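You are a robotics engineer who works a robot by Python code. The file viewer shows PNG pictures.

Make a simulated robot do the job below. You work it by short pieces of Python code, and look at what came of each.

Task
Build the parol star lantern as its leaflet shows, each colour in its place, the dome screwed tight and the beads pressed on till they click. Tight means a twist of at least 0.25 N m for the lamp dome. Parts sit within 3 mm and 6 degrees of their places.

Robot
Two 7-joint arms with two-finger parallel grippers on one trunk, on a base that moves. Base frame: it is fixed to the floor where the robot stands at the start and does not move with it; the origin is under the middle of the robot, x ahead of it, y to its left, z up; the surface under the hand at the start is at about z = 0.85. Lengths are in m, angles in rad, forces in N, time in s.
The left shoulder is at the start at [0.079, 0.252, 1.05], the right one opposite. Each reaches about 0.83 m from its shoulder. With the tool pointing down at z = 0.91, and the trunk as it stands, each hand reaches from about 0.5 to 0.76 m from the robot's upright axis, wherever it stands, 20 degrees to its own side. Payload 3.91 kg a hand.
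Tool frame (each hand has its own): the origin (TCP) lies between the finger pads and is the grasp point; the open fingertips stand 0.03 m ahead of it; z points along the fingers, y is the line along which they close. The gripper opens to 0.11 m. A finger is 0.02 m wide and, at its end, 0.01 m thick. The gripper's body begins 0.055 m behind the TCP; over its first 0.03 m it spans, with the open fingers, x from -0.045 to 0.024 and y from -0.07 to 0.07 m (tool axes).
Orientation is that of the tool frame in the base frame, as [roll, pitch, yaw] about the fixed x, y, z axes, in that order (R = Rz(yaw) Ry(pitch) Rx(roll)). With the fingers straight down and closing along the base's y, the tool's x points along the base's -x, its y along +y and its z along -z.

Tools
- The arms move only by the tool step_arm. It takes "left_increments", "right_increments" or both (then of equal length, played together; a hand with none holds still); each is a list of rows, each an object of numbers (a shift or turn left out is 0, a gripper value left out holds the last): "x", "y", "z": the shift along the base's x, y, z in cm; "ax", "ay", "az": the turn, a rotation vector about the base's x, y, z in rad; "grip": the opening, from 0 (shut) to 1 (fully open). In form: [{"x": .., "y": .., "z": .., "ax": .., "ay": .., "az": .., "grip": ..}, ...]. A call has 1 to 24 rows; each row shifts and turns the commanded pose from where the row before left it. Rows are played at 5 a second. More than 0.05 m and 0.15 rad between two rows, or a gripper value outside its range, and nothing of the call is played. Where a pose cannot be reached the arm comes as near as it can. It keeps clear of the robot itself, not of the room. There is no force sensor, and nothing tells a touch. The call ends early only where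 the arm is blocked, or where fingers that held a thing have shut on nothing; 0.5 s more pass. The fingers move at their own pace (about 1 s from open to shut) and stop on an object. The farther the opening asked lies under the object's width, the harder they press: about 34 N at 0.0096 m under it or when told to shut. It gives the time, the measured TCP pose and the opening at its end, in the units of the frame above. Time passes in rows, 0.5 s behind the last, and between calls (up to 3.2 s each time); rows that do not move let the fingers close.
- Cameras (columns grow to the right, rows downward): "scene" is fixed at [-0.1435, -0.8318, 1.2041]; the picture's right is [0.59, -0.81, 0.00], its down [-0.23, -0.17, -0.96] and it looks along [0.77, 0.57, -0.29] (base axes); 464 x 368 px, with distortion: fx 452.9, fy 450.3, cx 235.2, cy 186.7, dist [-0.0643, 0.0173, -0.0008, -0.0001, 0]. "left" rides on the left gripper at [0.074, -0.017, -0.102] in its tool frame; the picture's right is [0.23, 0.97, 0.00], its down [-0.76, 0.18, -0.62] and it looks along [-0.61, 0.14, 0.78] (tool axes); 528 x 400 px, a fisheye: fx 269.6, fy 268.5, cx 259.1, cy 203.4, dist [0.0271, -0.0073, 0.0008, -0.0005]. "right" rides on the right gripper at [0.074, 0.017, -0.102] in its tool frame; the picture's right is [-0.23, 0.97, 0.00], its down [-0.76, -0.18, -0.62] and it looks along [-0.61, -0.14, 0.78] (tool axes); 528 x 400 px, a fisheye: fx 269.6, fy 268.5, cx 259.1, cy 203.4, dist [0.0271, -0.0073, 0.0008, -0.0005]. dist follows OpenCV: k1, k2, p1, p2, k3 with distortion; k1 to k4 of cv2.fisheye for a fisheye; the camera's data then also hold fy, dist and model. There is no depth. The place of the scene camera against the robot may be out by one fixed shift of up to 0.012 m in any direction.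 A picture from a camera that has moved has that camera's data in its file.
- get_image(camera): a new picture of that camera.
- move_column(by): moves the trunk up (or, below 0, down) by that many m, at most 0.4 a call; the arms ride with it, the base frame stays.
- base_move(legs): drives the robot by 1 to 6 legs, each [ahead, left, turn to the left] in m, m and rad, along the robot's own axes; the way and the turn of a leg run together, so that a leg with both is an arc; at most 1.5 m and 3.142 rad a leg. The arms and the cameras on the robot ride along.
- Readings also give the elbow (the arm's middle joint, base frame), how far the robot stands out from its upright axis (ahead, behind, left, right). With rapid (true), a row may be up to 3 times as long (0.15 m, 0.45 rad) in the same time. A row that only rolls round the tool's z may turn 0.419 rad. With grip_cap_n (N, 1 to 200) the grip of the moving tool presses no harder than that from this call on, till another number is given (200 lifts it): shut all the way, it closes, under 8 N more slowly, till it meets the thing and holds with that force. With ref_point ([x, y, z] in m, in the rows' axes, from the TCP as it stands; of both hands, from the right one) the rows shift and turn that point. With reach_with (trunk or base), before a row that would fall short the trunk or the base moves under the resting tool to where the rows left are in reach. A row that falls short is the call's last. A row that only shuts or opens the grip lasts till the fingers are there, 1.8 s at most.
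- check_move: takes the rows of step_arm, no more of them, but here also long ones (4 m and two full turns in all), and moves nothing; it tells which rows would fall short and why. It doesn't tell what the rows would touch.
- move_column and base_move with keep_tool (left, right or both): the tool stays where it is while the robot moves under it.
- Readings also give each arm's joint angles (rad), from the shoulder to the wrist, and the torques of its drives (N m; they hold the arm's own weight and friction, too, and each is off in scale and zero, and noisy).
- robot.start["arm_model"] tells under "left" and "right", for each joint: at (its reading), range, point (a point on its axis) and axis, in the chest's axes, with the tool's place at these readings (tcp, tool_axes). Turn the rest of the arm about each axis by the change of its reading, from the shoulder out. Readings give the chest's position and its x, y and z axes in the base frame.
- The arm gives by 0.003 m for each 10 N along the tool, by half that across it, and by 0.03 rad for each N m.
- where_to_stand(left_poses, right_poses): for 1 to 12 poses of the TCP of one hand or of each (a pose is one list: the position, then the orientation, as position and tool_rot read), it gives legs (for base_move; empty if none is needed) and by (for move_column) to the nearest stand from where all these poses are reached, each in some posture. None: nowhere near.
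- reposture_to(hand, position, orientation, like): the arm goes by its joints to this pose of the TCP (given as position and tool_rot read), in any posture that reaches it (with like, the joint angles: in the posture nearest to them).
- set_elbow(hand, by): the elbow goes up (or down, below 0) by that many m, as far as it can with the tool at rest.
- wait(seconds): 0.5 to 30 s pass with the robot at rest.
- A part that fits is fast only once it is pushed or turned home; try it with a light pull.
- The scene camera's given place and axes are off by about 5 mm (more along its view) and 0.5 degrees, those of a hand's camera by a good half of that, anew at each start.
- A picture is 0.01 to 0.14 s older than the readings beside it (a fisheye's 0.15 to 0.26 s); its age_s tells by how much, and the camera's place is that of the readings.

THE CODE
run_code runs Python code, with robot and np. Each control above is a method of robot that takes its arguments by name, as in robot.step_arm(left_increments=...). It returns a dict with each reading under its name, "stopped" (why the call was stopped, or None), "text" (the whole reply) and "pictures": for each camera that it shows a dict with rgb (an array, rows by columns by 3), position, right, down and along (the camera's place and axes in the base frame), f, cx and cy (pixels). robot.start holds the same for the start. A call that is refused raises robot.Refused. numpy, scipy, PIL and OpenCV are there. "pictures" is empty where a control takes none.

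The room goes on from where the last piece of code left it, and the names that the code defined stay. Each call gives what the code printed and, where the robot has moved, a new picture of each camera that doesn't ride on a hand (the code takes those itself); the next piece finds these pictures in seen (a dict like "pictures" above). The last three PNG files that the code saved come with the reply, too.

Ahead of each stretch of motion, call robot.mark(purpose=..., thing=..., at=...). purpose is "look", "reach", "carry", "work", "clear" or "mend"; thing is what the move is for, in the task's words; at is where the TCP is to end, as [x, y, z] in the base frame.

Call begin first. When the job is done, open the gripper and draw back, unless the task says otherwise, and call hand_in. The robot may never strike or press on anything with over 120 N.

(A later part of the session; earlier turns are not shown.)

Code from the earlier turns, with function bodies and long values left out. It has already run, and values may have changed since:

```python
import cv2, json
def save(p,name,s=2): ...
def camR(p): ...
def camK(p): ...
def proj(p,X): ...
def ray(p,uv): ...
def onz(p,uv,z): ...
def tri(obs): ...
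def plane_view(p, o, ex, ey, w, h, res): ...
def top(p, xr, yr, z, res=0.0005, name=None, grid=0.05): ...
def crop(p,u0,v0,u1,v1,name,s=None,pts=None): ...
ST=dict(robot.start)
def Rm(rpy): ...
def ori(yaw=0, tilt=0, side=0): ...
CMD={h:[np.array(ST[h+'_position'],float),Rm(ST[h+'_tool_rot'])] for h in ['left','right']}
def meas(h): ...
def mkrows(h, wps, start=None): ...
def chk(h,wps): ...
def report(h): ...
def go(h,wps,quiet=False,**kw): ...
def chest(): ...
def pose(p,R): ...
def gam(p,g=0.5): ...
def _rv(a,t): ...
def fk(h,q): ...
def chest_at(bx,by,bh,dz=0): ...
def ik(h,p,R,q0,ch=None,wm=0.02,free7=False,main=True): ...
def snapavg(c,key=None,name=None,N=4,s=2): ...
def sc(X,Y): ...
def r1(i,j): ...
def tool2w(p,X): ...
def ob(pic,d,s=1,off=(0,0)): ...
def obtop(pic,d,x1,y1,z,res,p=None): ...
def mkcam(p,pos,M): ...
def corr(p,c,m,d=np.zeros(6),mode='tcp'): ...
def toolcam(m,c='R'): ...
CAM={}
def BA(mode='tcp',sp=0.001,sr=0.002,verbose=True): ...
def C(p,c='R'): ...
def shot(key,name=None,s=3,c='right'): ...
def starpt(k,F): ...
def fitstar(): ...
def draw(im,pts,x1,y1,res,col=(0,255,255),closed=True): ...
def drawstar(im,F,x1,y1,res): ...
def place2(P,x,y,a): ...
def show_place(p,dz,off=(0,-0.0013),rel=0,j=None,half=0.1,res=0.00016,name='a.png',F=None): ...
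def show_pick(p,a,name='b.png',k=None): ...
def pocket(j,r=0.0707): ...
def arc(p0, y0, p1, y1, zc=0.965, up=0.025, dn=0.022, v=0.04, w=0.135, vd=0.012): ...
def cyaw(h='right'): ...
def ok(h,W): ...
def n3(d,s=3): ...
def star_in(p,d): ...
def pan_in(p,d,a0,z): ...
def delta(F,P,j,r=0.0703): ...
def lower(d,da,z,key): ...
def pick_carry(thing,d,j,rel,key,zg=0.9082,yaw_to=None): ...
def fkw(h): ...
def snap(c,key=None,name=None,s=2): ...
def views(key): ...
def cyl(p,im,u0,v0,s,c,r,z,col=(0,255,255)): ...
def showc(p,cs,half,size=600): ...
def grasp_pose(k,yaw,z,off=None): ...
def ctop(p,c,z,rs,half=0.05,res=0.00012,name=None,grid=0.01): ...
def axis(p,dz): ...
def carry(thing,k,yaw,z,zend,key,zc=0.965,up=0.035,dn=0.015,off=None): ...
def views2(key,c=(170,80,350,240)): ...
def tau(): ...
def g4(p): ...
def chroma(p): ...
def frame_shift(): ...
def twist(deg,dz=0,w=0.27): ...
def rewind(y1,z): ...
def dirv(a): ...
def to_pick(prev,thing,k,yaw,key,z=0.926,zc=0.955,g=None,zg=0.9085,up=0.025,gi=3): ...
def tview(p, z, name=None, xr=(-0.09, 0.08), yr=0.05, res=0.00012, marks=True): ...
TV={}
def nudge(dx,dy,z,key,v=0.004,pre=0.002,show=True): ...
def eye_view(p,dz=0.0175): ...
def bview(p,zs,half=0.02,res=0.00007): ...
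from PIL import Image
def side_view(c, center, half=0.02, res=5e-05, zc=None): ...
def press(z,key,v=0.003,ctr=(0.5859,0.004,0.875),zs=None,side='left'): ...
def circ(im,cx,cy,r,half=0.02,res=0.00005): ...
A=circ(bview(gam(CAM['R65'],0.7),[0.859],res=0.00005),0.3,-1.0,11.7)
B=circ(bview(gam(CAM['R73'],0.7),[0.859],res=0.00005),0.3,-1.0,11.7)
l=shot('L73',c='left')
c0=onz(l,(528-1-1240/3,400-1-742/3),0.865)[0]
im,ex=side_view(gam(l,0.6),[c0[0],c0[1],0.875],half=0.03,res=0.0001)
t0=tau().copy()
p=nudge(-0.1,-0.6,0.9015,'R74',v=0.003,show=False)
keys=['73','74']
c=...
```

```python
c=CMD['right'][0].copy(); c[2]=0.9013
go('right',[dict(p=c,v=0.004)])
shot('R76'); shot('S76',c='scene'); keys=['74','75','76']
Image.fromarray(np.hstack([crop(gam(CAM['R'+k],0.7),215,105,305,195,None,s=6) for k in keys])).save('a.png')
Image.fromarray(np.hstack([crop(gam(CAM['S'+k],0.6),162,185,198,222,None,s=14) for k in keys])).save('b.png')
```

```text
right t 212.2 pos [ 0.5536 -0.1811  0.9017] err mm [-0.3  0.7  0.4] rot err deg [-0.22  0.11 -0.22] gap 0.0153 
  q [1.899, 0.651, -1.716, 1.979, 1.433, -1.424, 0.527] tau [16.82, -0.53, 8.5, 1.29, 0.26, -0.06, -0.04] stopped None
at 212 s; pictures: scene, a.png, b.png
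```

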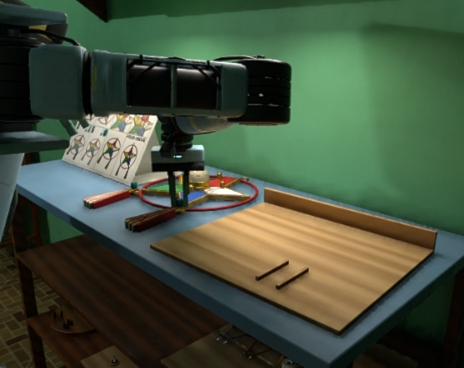

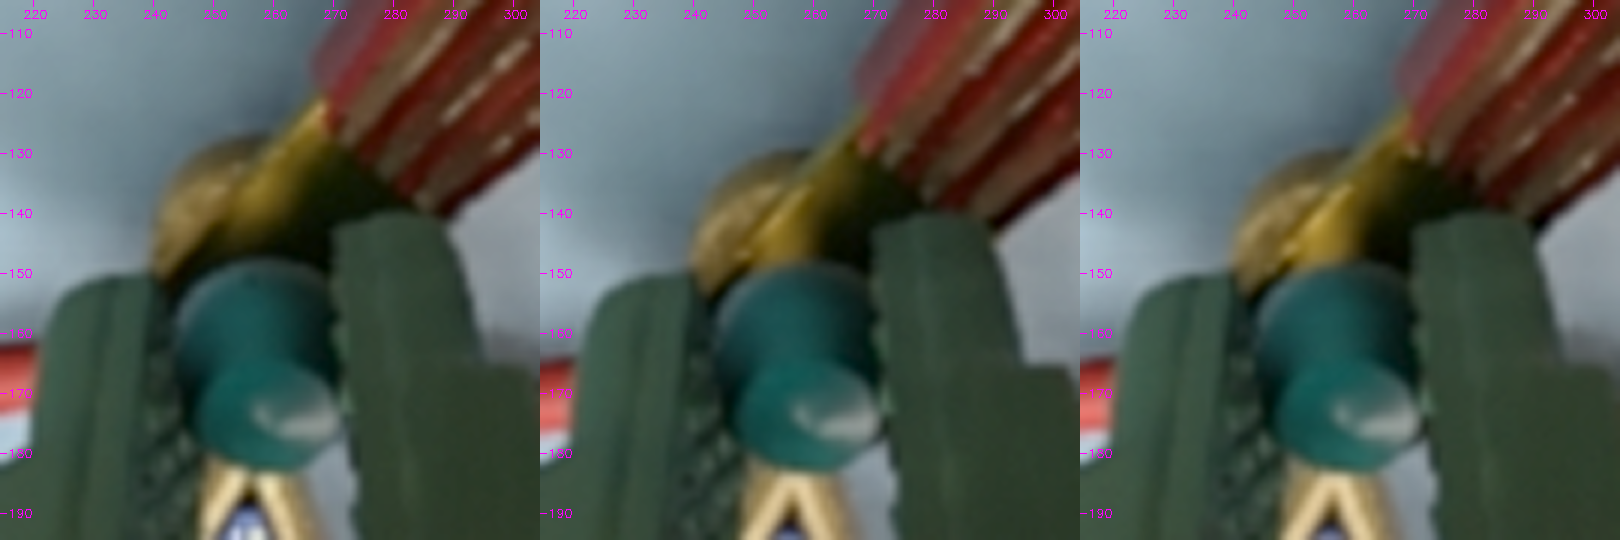

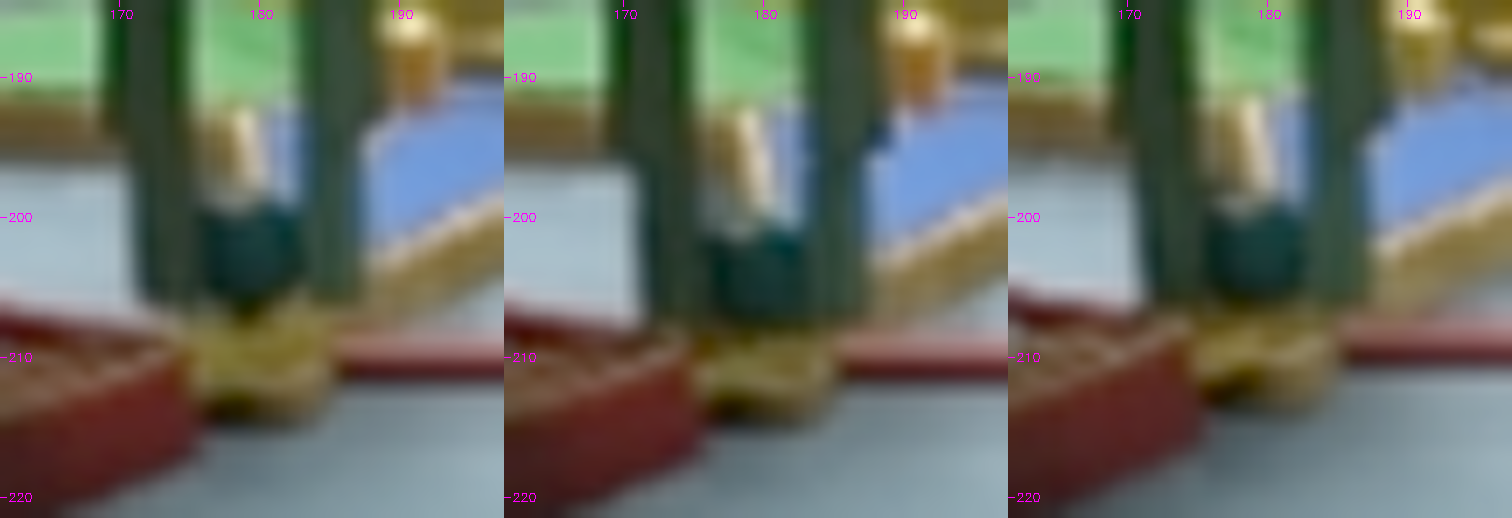

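```python
c=CMD['right'][0].copy(); c[2]=0.8968
go('right',[dict(p=c,v=0.0025)])
end=np.array([0.53,-0.235,1.02])
robot.mark(purpose='clear',thing='bead',at=[float(x) for x in end])
W=[dict(g=0.04,n=1),dict(p=c+[0,0,0.012],n=1),dict(p=c+[0,0,0.035],n=1),dict(p=c+[-0.004,-0.009,0.068],n=1,g=0.11),dict(p=c+[-0.013,-0.028,0.098],n=1),dict(p=c+[-0.021,-0.046,0.116],n=1),dict(p=end,n=1)]
if ok('right',W): go('right',W)
r=shot('R77','a.png'); l=shot('L77',c='left'); s=shot('S77',c='scene')
Image.fromarray(l['rgb'][::-1,::-1]).resize((1584,1200),Image.LANCZOS).save('b.png')
crop(gam(s,0.7),70,140,280,250,'c.png',s=7); None
```

```text
right t 212.8 pos [ 0.5531 -0.1819  0.8985] err mm [-0.8 -0.1  1.7] rot err deg [-0.19 -0.02 -0.28] gap 0.0153 
  q [1.892, 0.651, -1.717, 1.977, 1.424, -1.419, 0.527] tau [14.76, 0.44, 7.92, 0.15, -0.18, 0.28, -0.09] stopped None
every row is in reach
right t 214.9 pos [ 0.5288 -0.2354  1.0221] err mm [-1.2 -0.4  2.1] rot err deg [-0.08 -0.3  -0.28] gap 0.1099 
  q [2.105, 0.852, -1.588, 2.126, 1.679, -1.59, 0.457] tau [14.22, -1.45, 7.46, -1.03, 0.12, -0.06, -0.01] stopped None
at 215 s; pictures: scene, a.png, b.png, c.png
```

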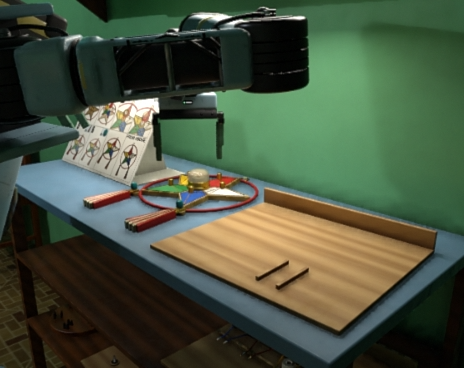

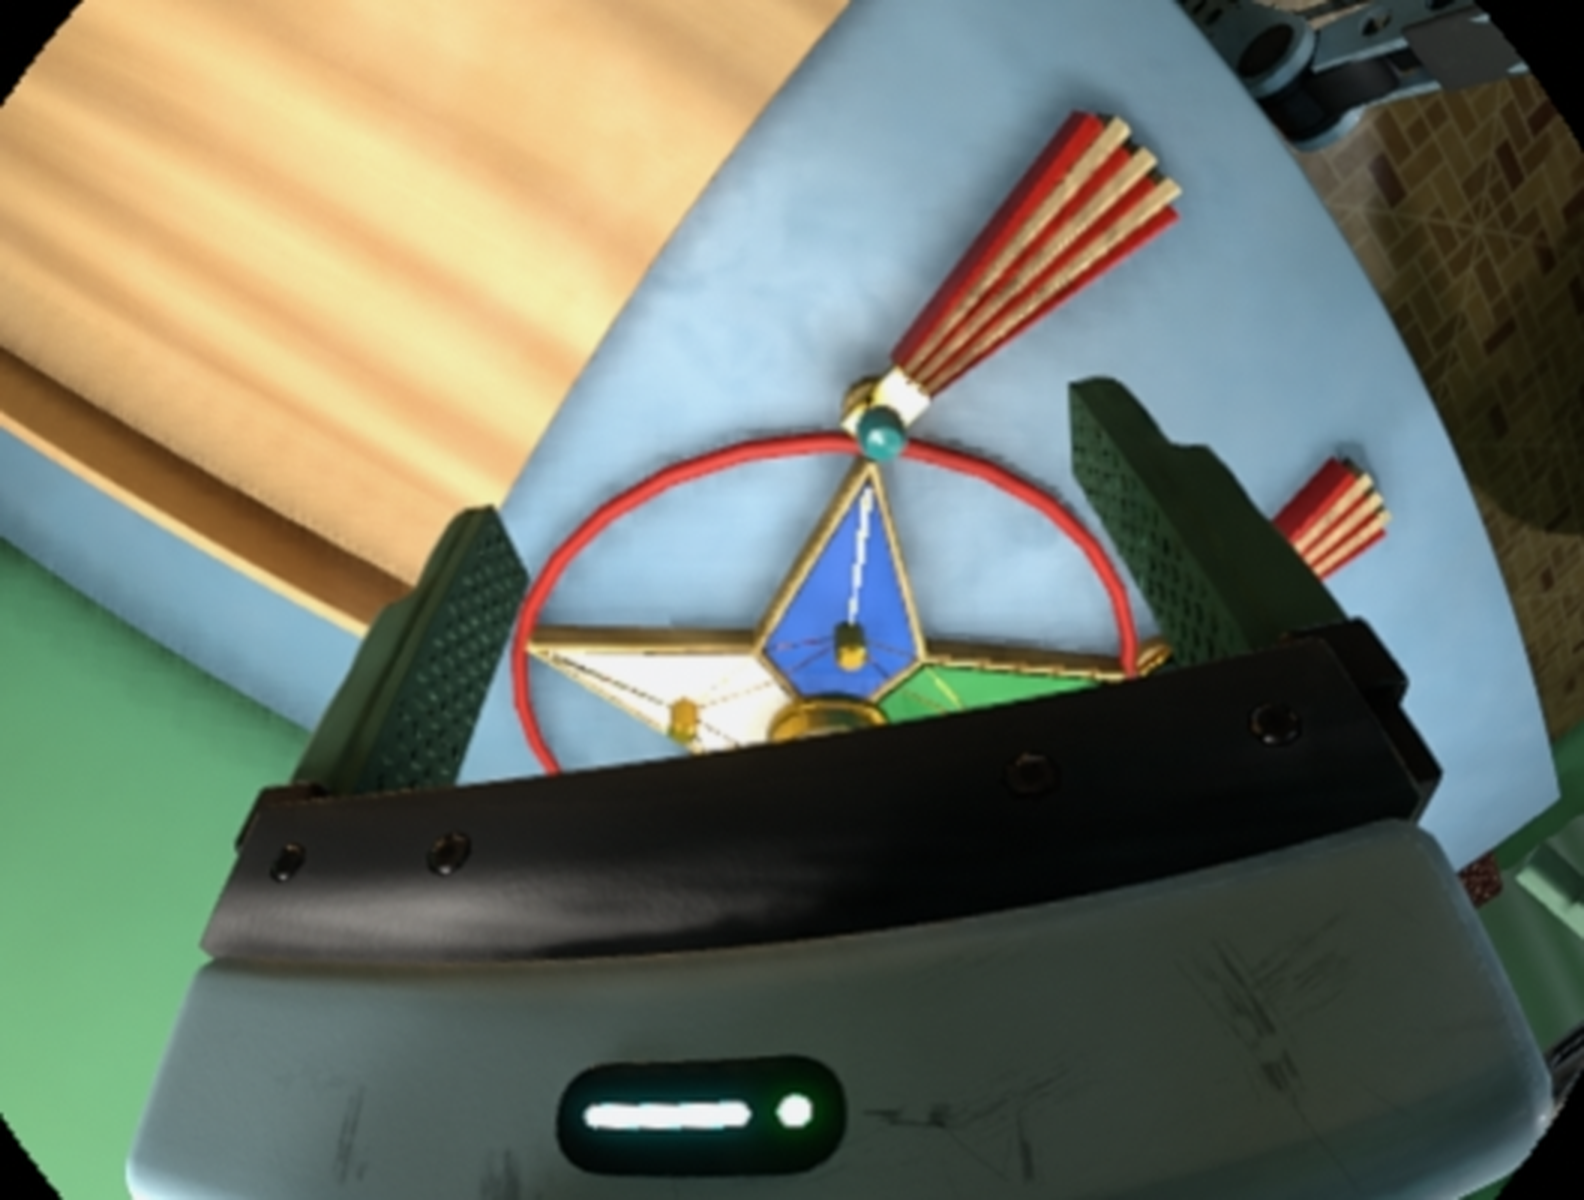

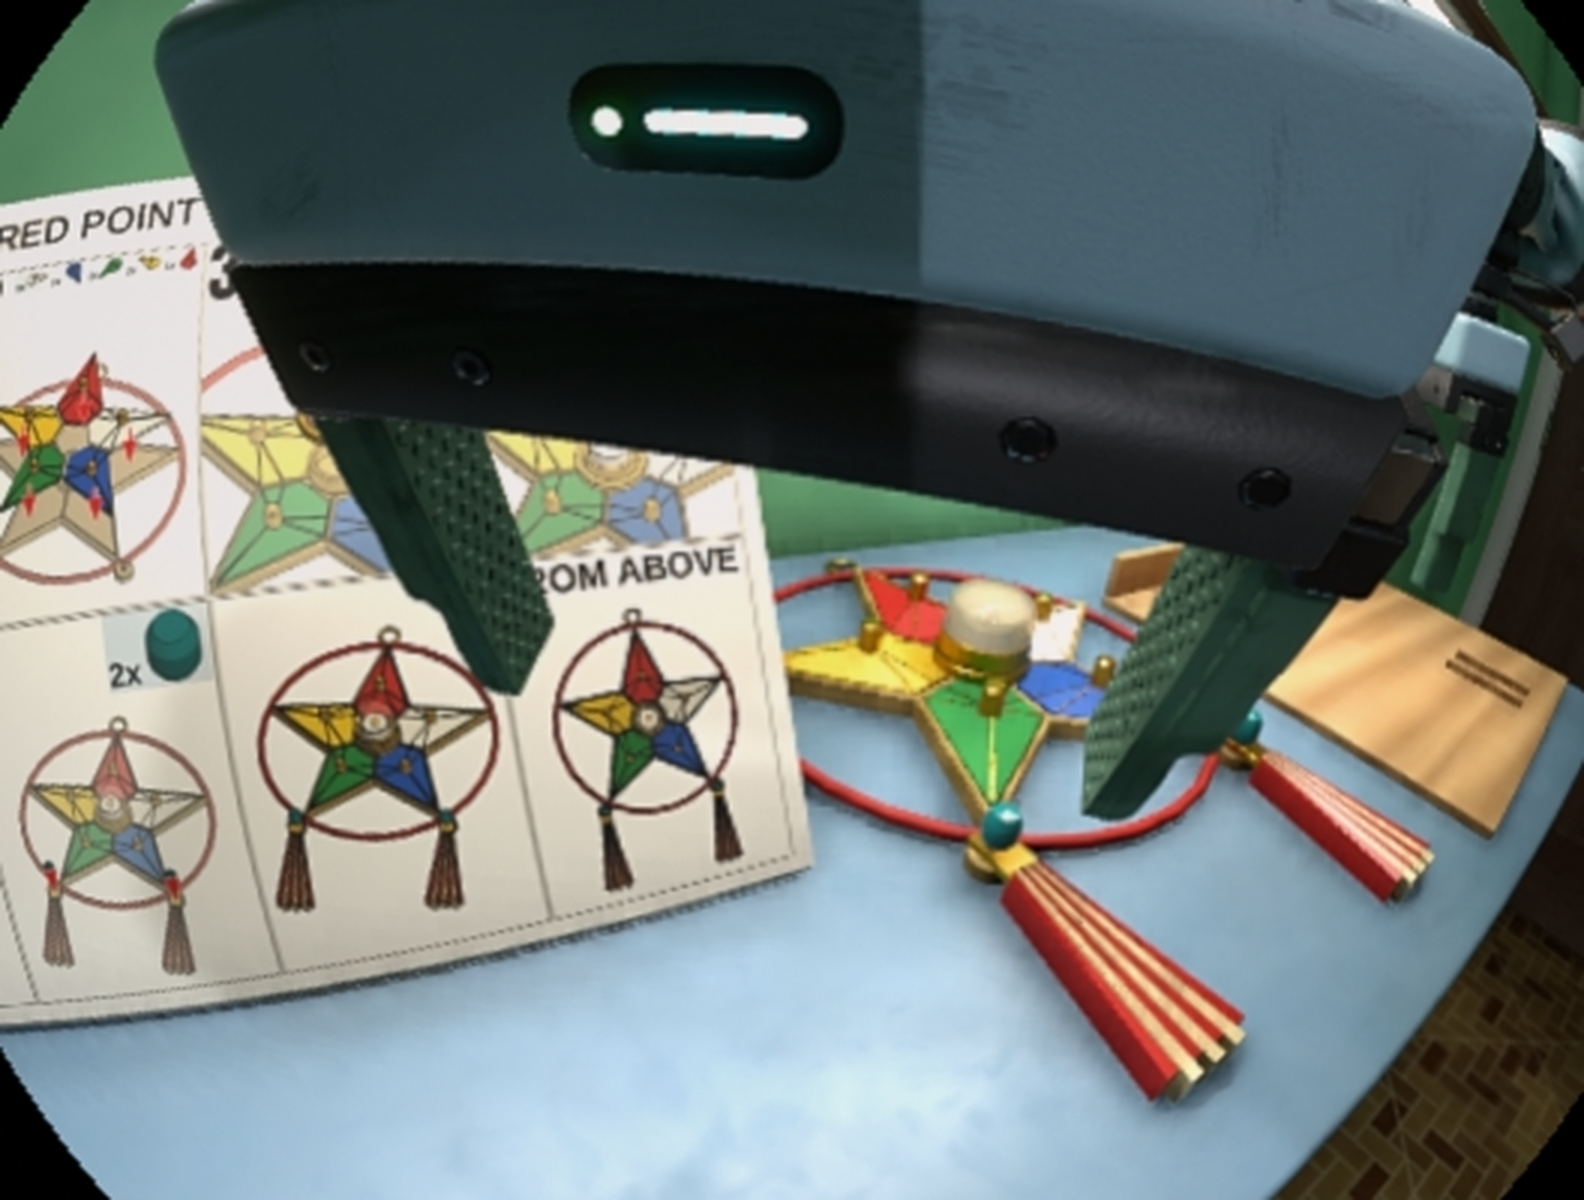

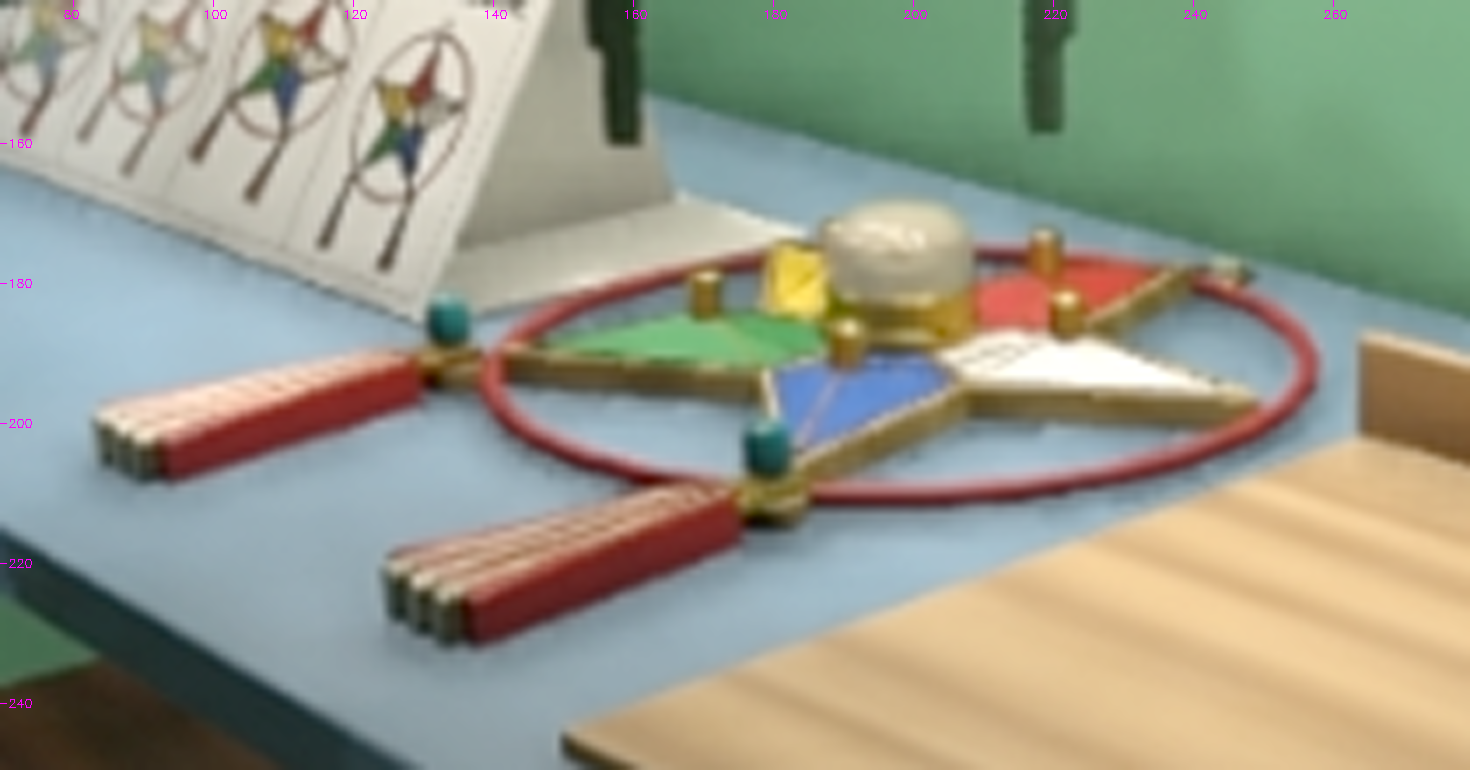

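```python
def fview(c,z):
    ex=np.r_[dirv(-100)[:2],0]; ey=np.r_[dirv(170)[:2],0]; res=0.0004
    o=np.array([0.6994,-0.1122,z])-ex*0.18-ey*0.05
    im=plane_view(c,o,ex,ey,900,900,res).copy(); ov=im.copy()
    for x in (-0.095,0,0.095):
        i=int((x+0.18)/res); cv2.line(ov,(i,0),(i,900),(0,255,255),1)
    return cv2.addWeighted(im,0.4,ov,0.6,0)
Image.fromarray(np.hstack([fview(CAM['L77'],0.866),fview(CAM['R77'],0.866)])).save('a.png')
a=CAM['L65']['rgb'].astype(float); b=CAM['L77']['rgb'].astype(float)
d=np.clip(128+(b-a),0,255).astype(np.uint8)[::-1,::-1][170:390,250:500]
Image.fromarray(d).resize((1250,1100),Image.LANCZOS).save('b.png')
```

```text
at 215 s; pictures: a.png, b.png
```

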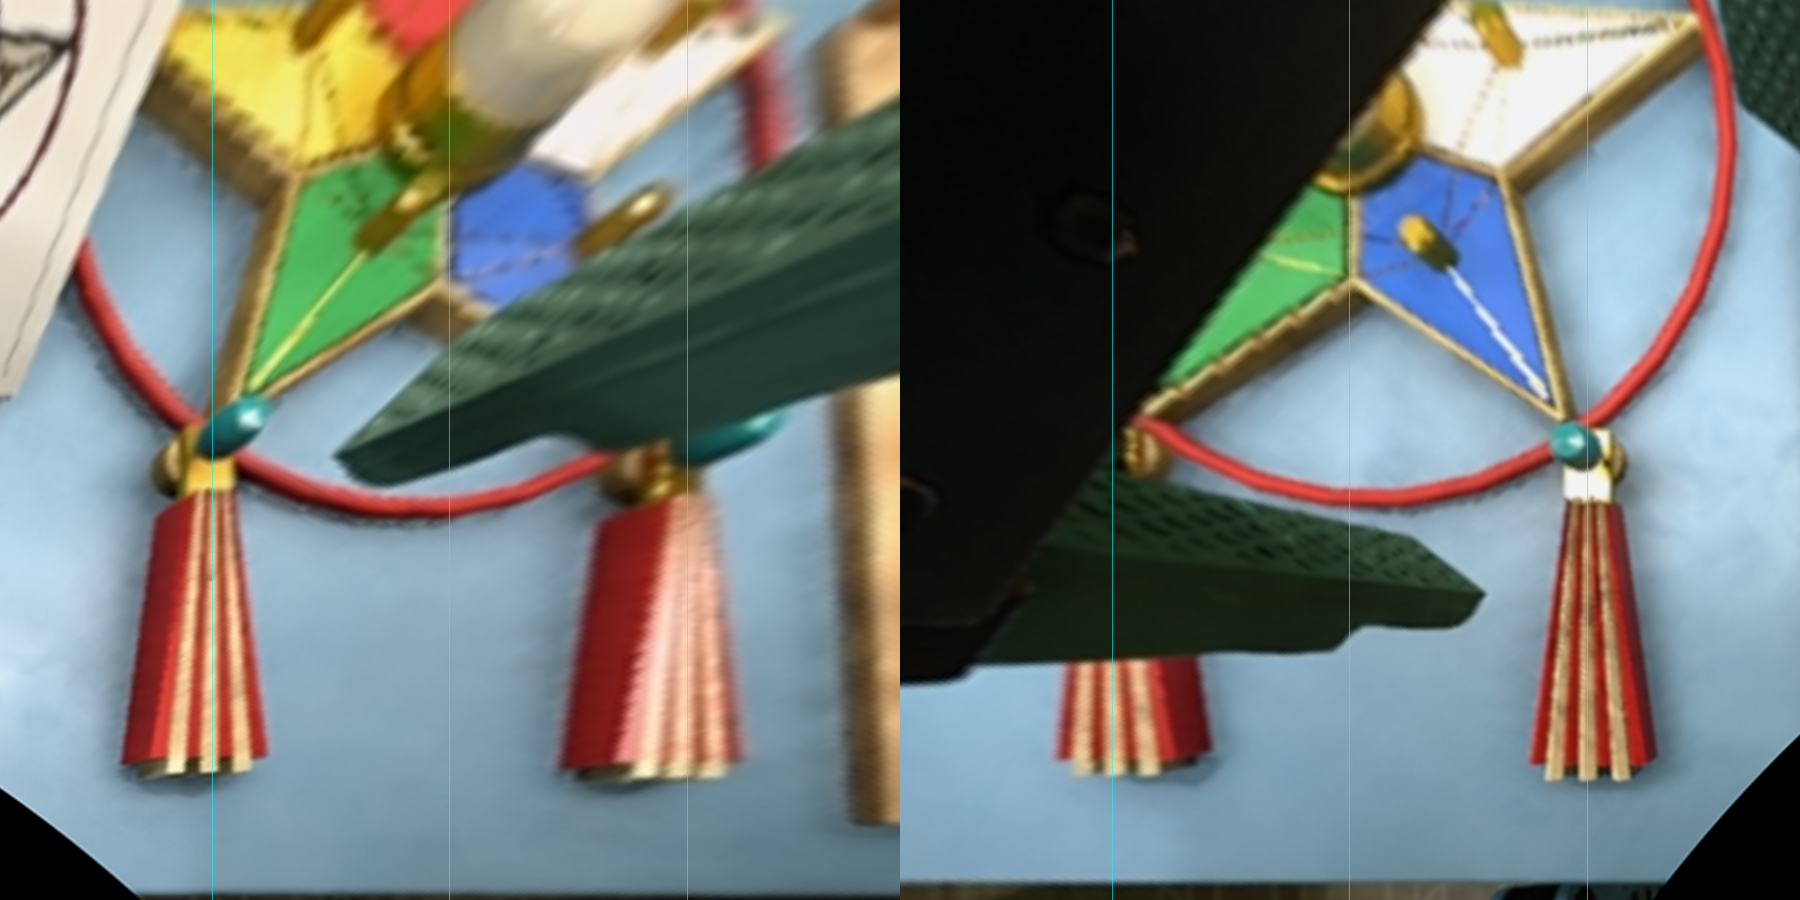

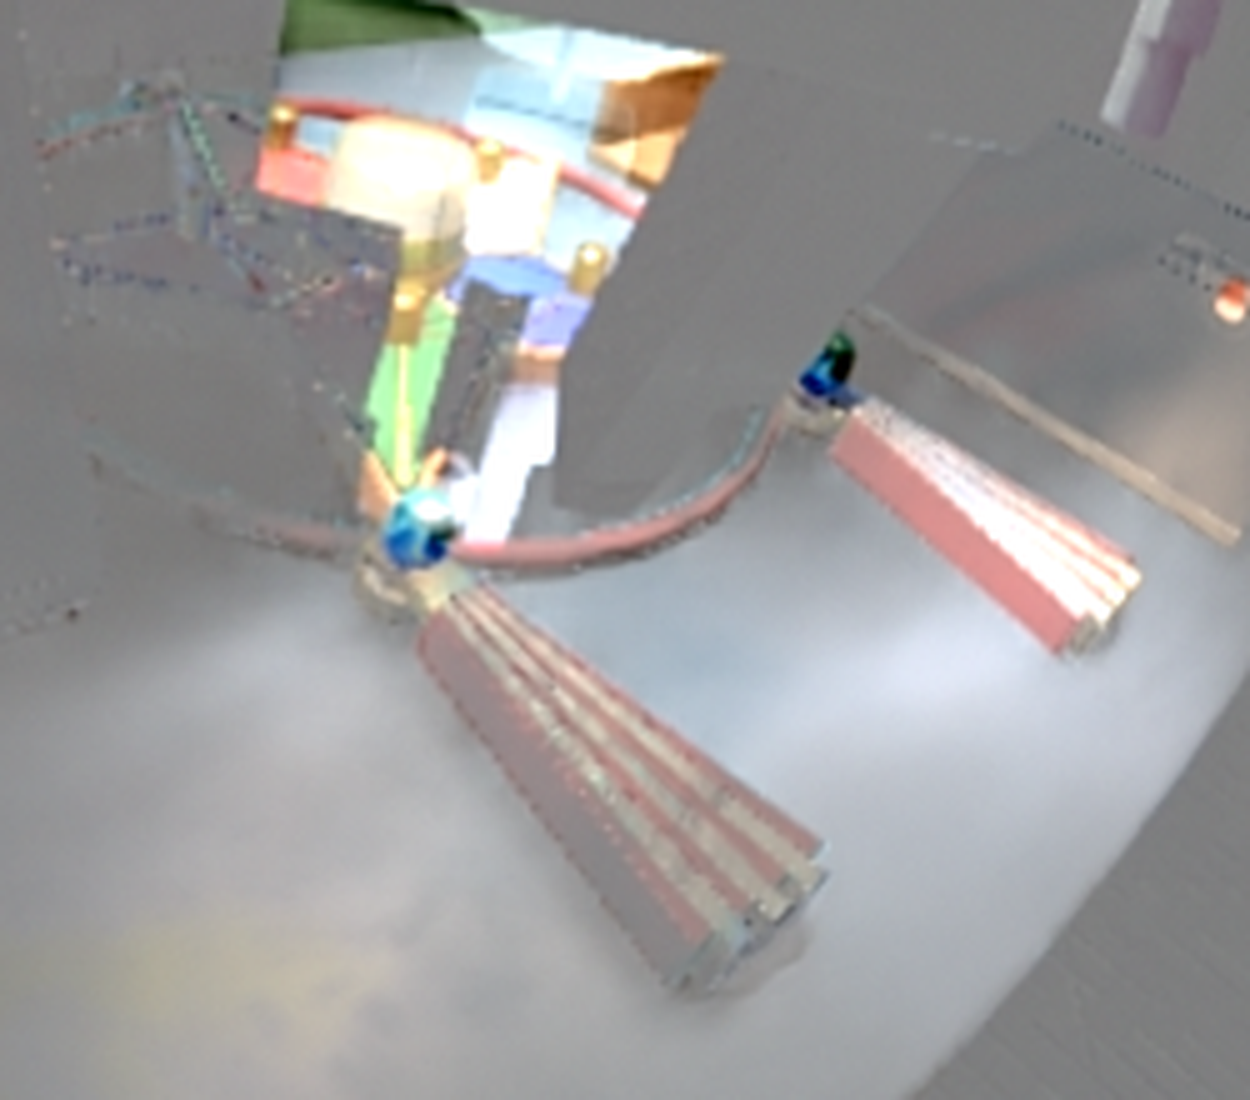

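Request:
hand_in()

```text
Handed in.
```

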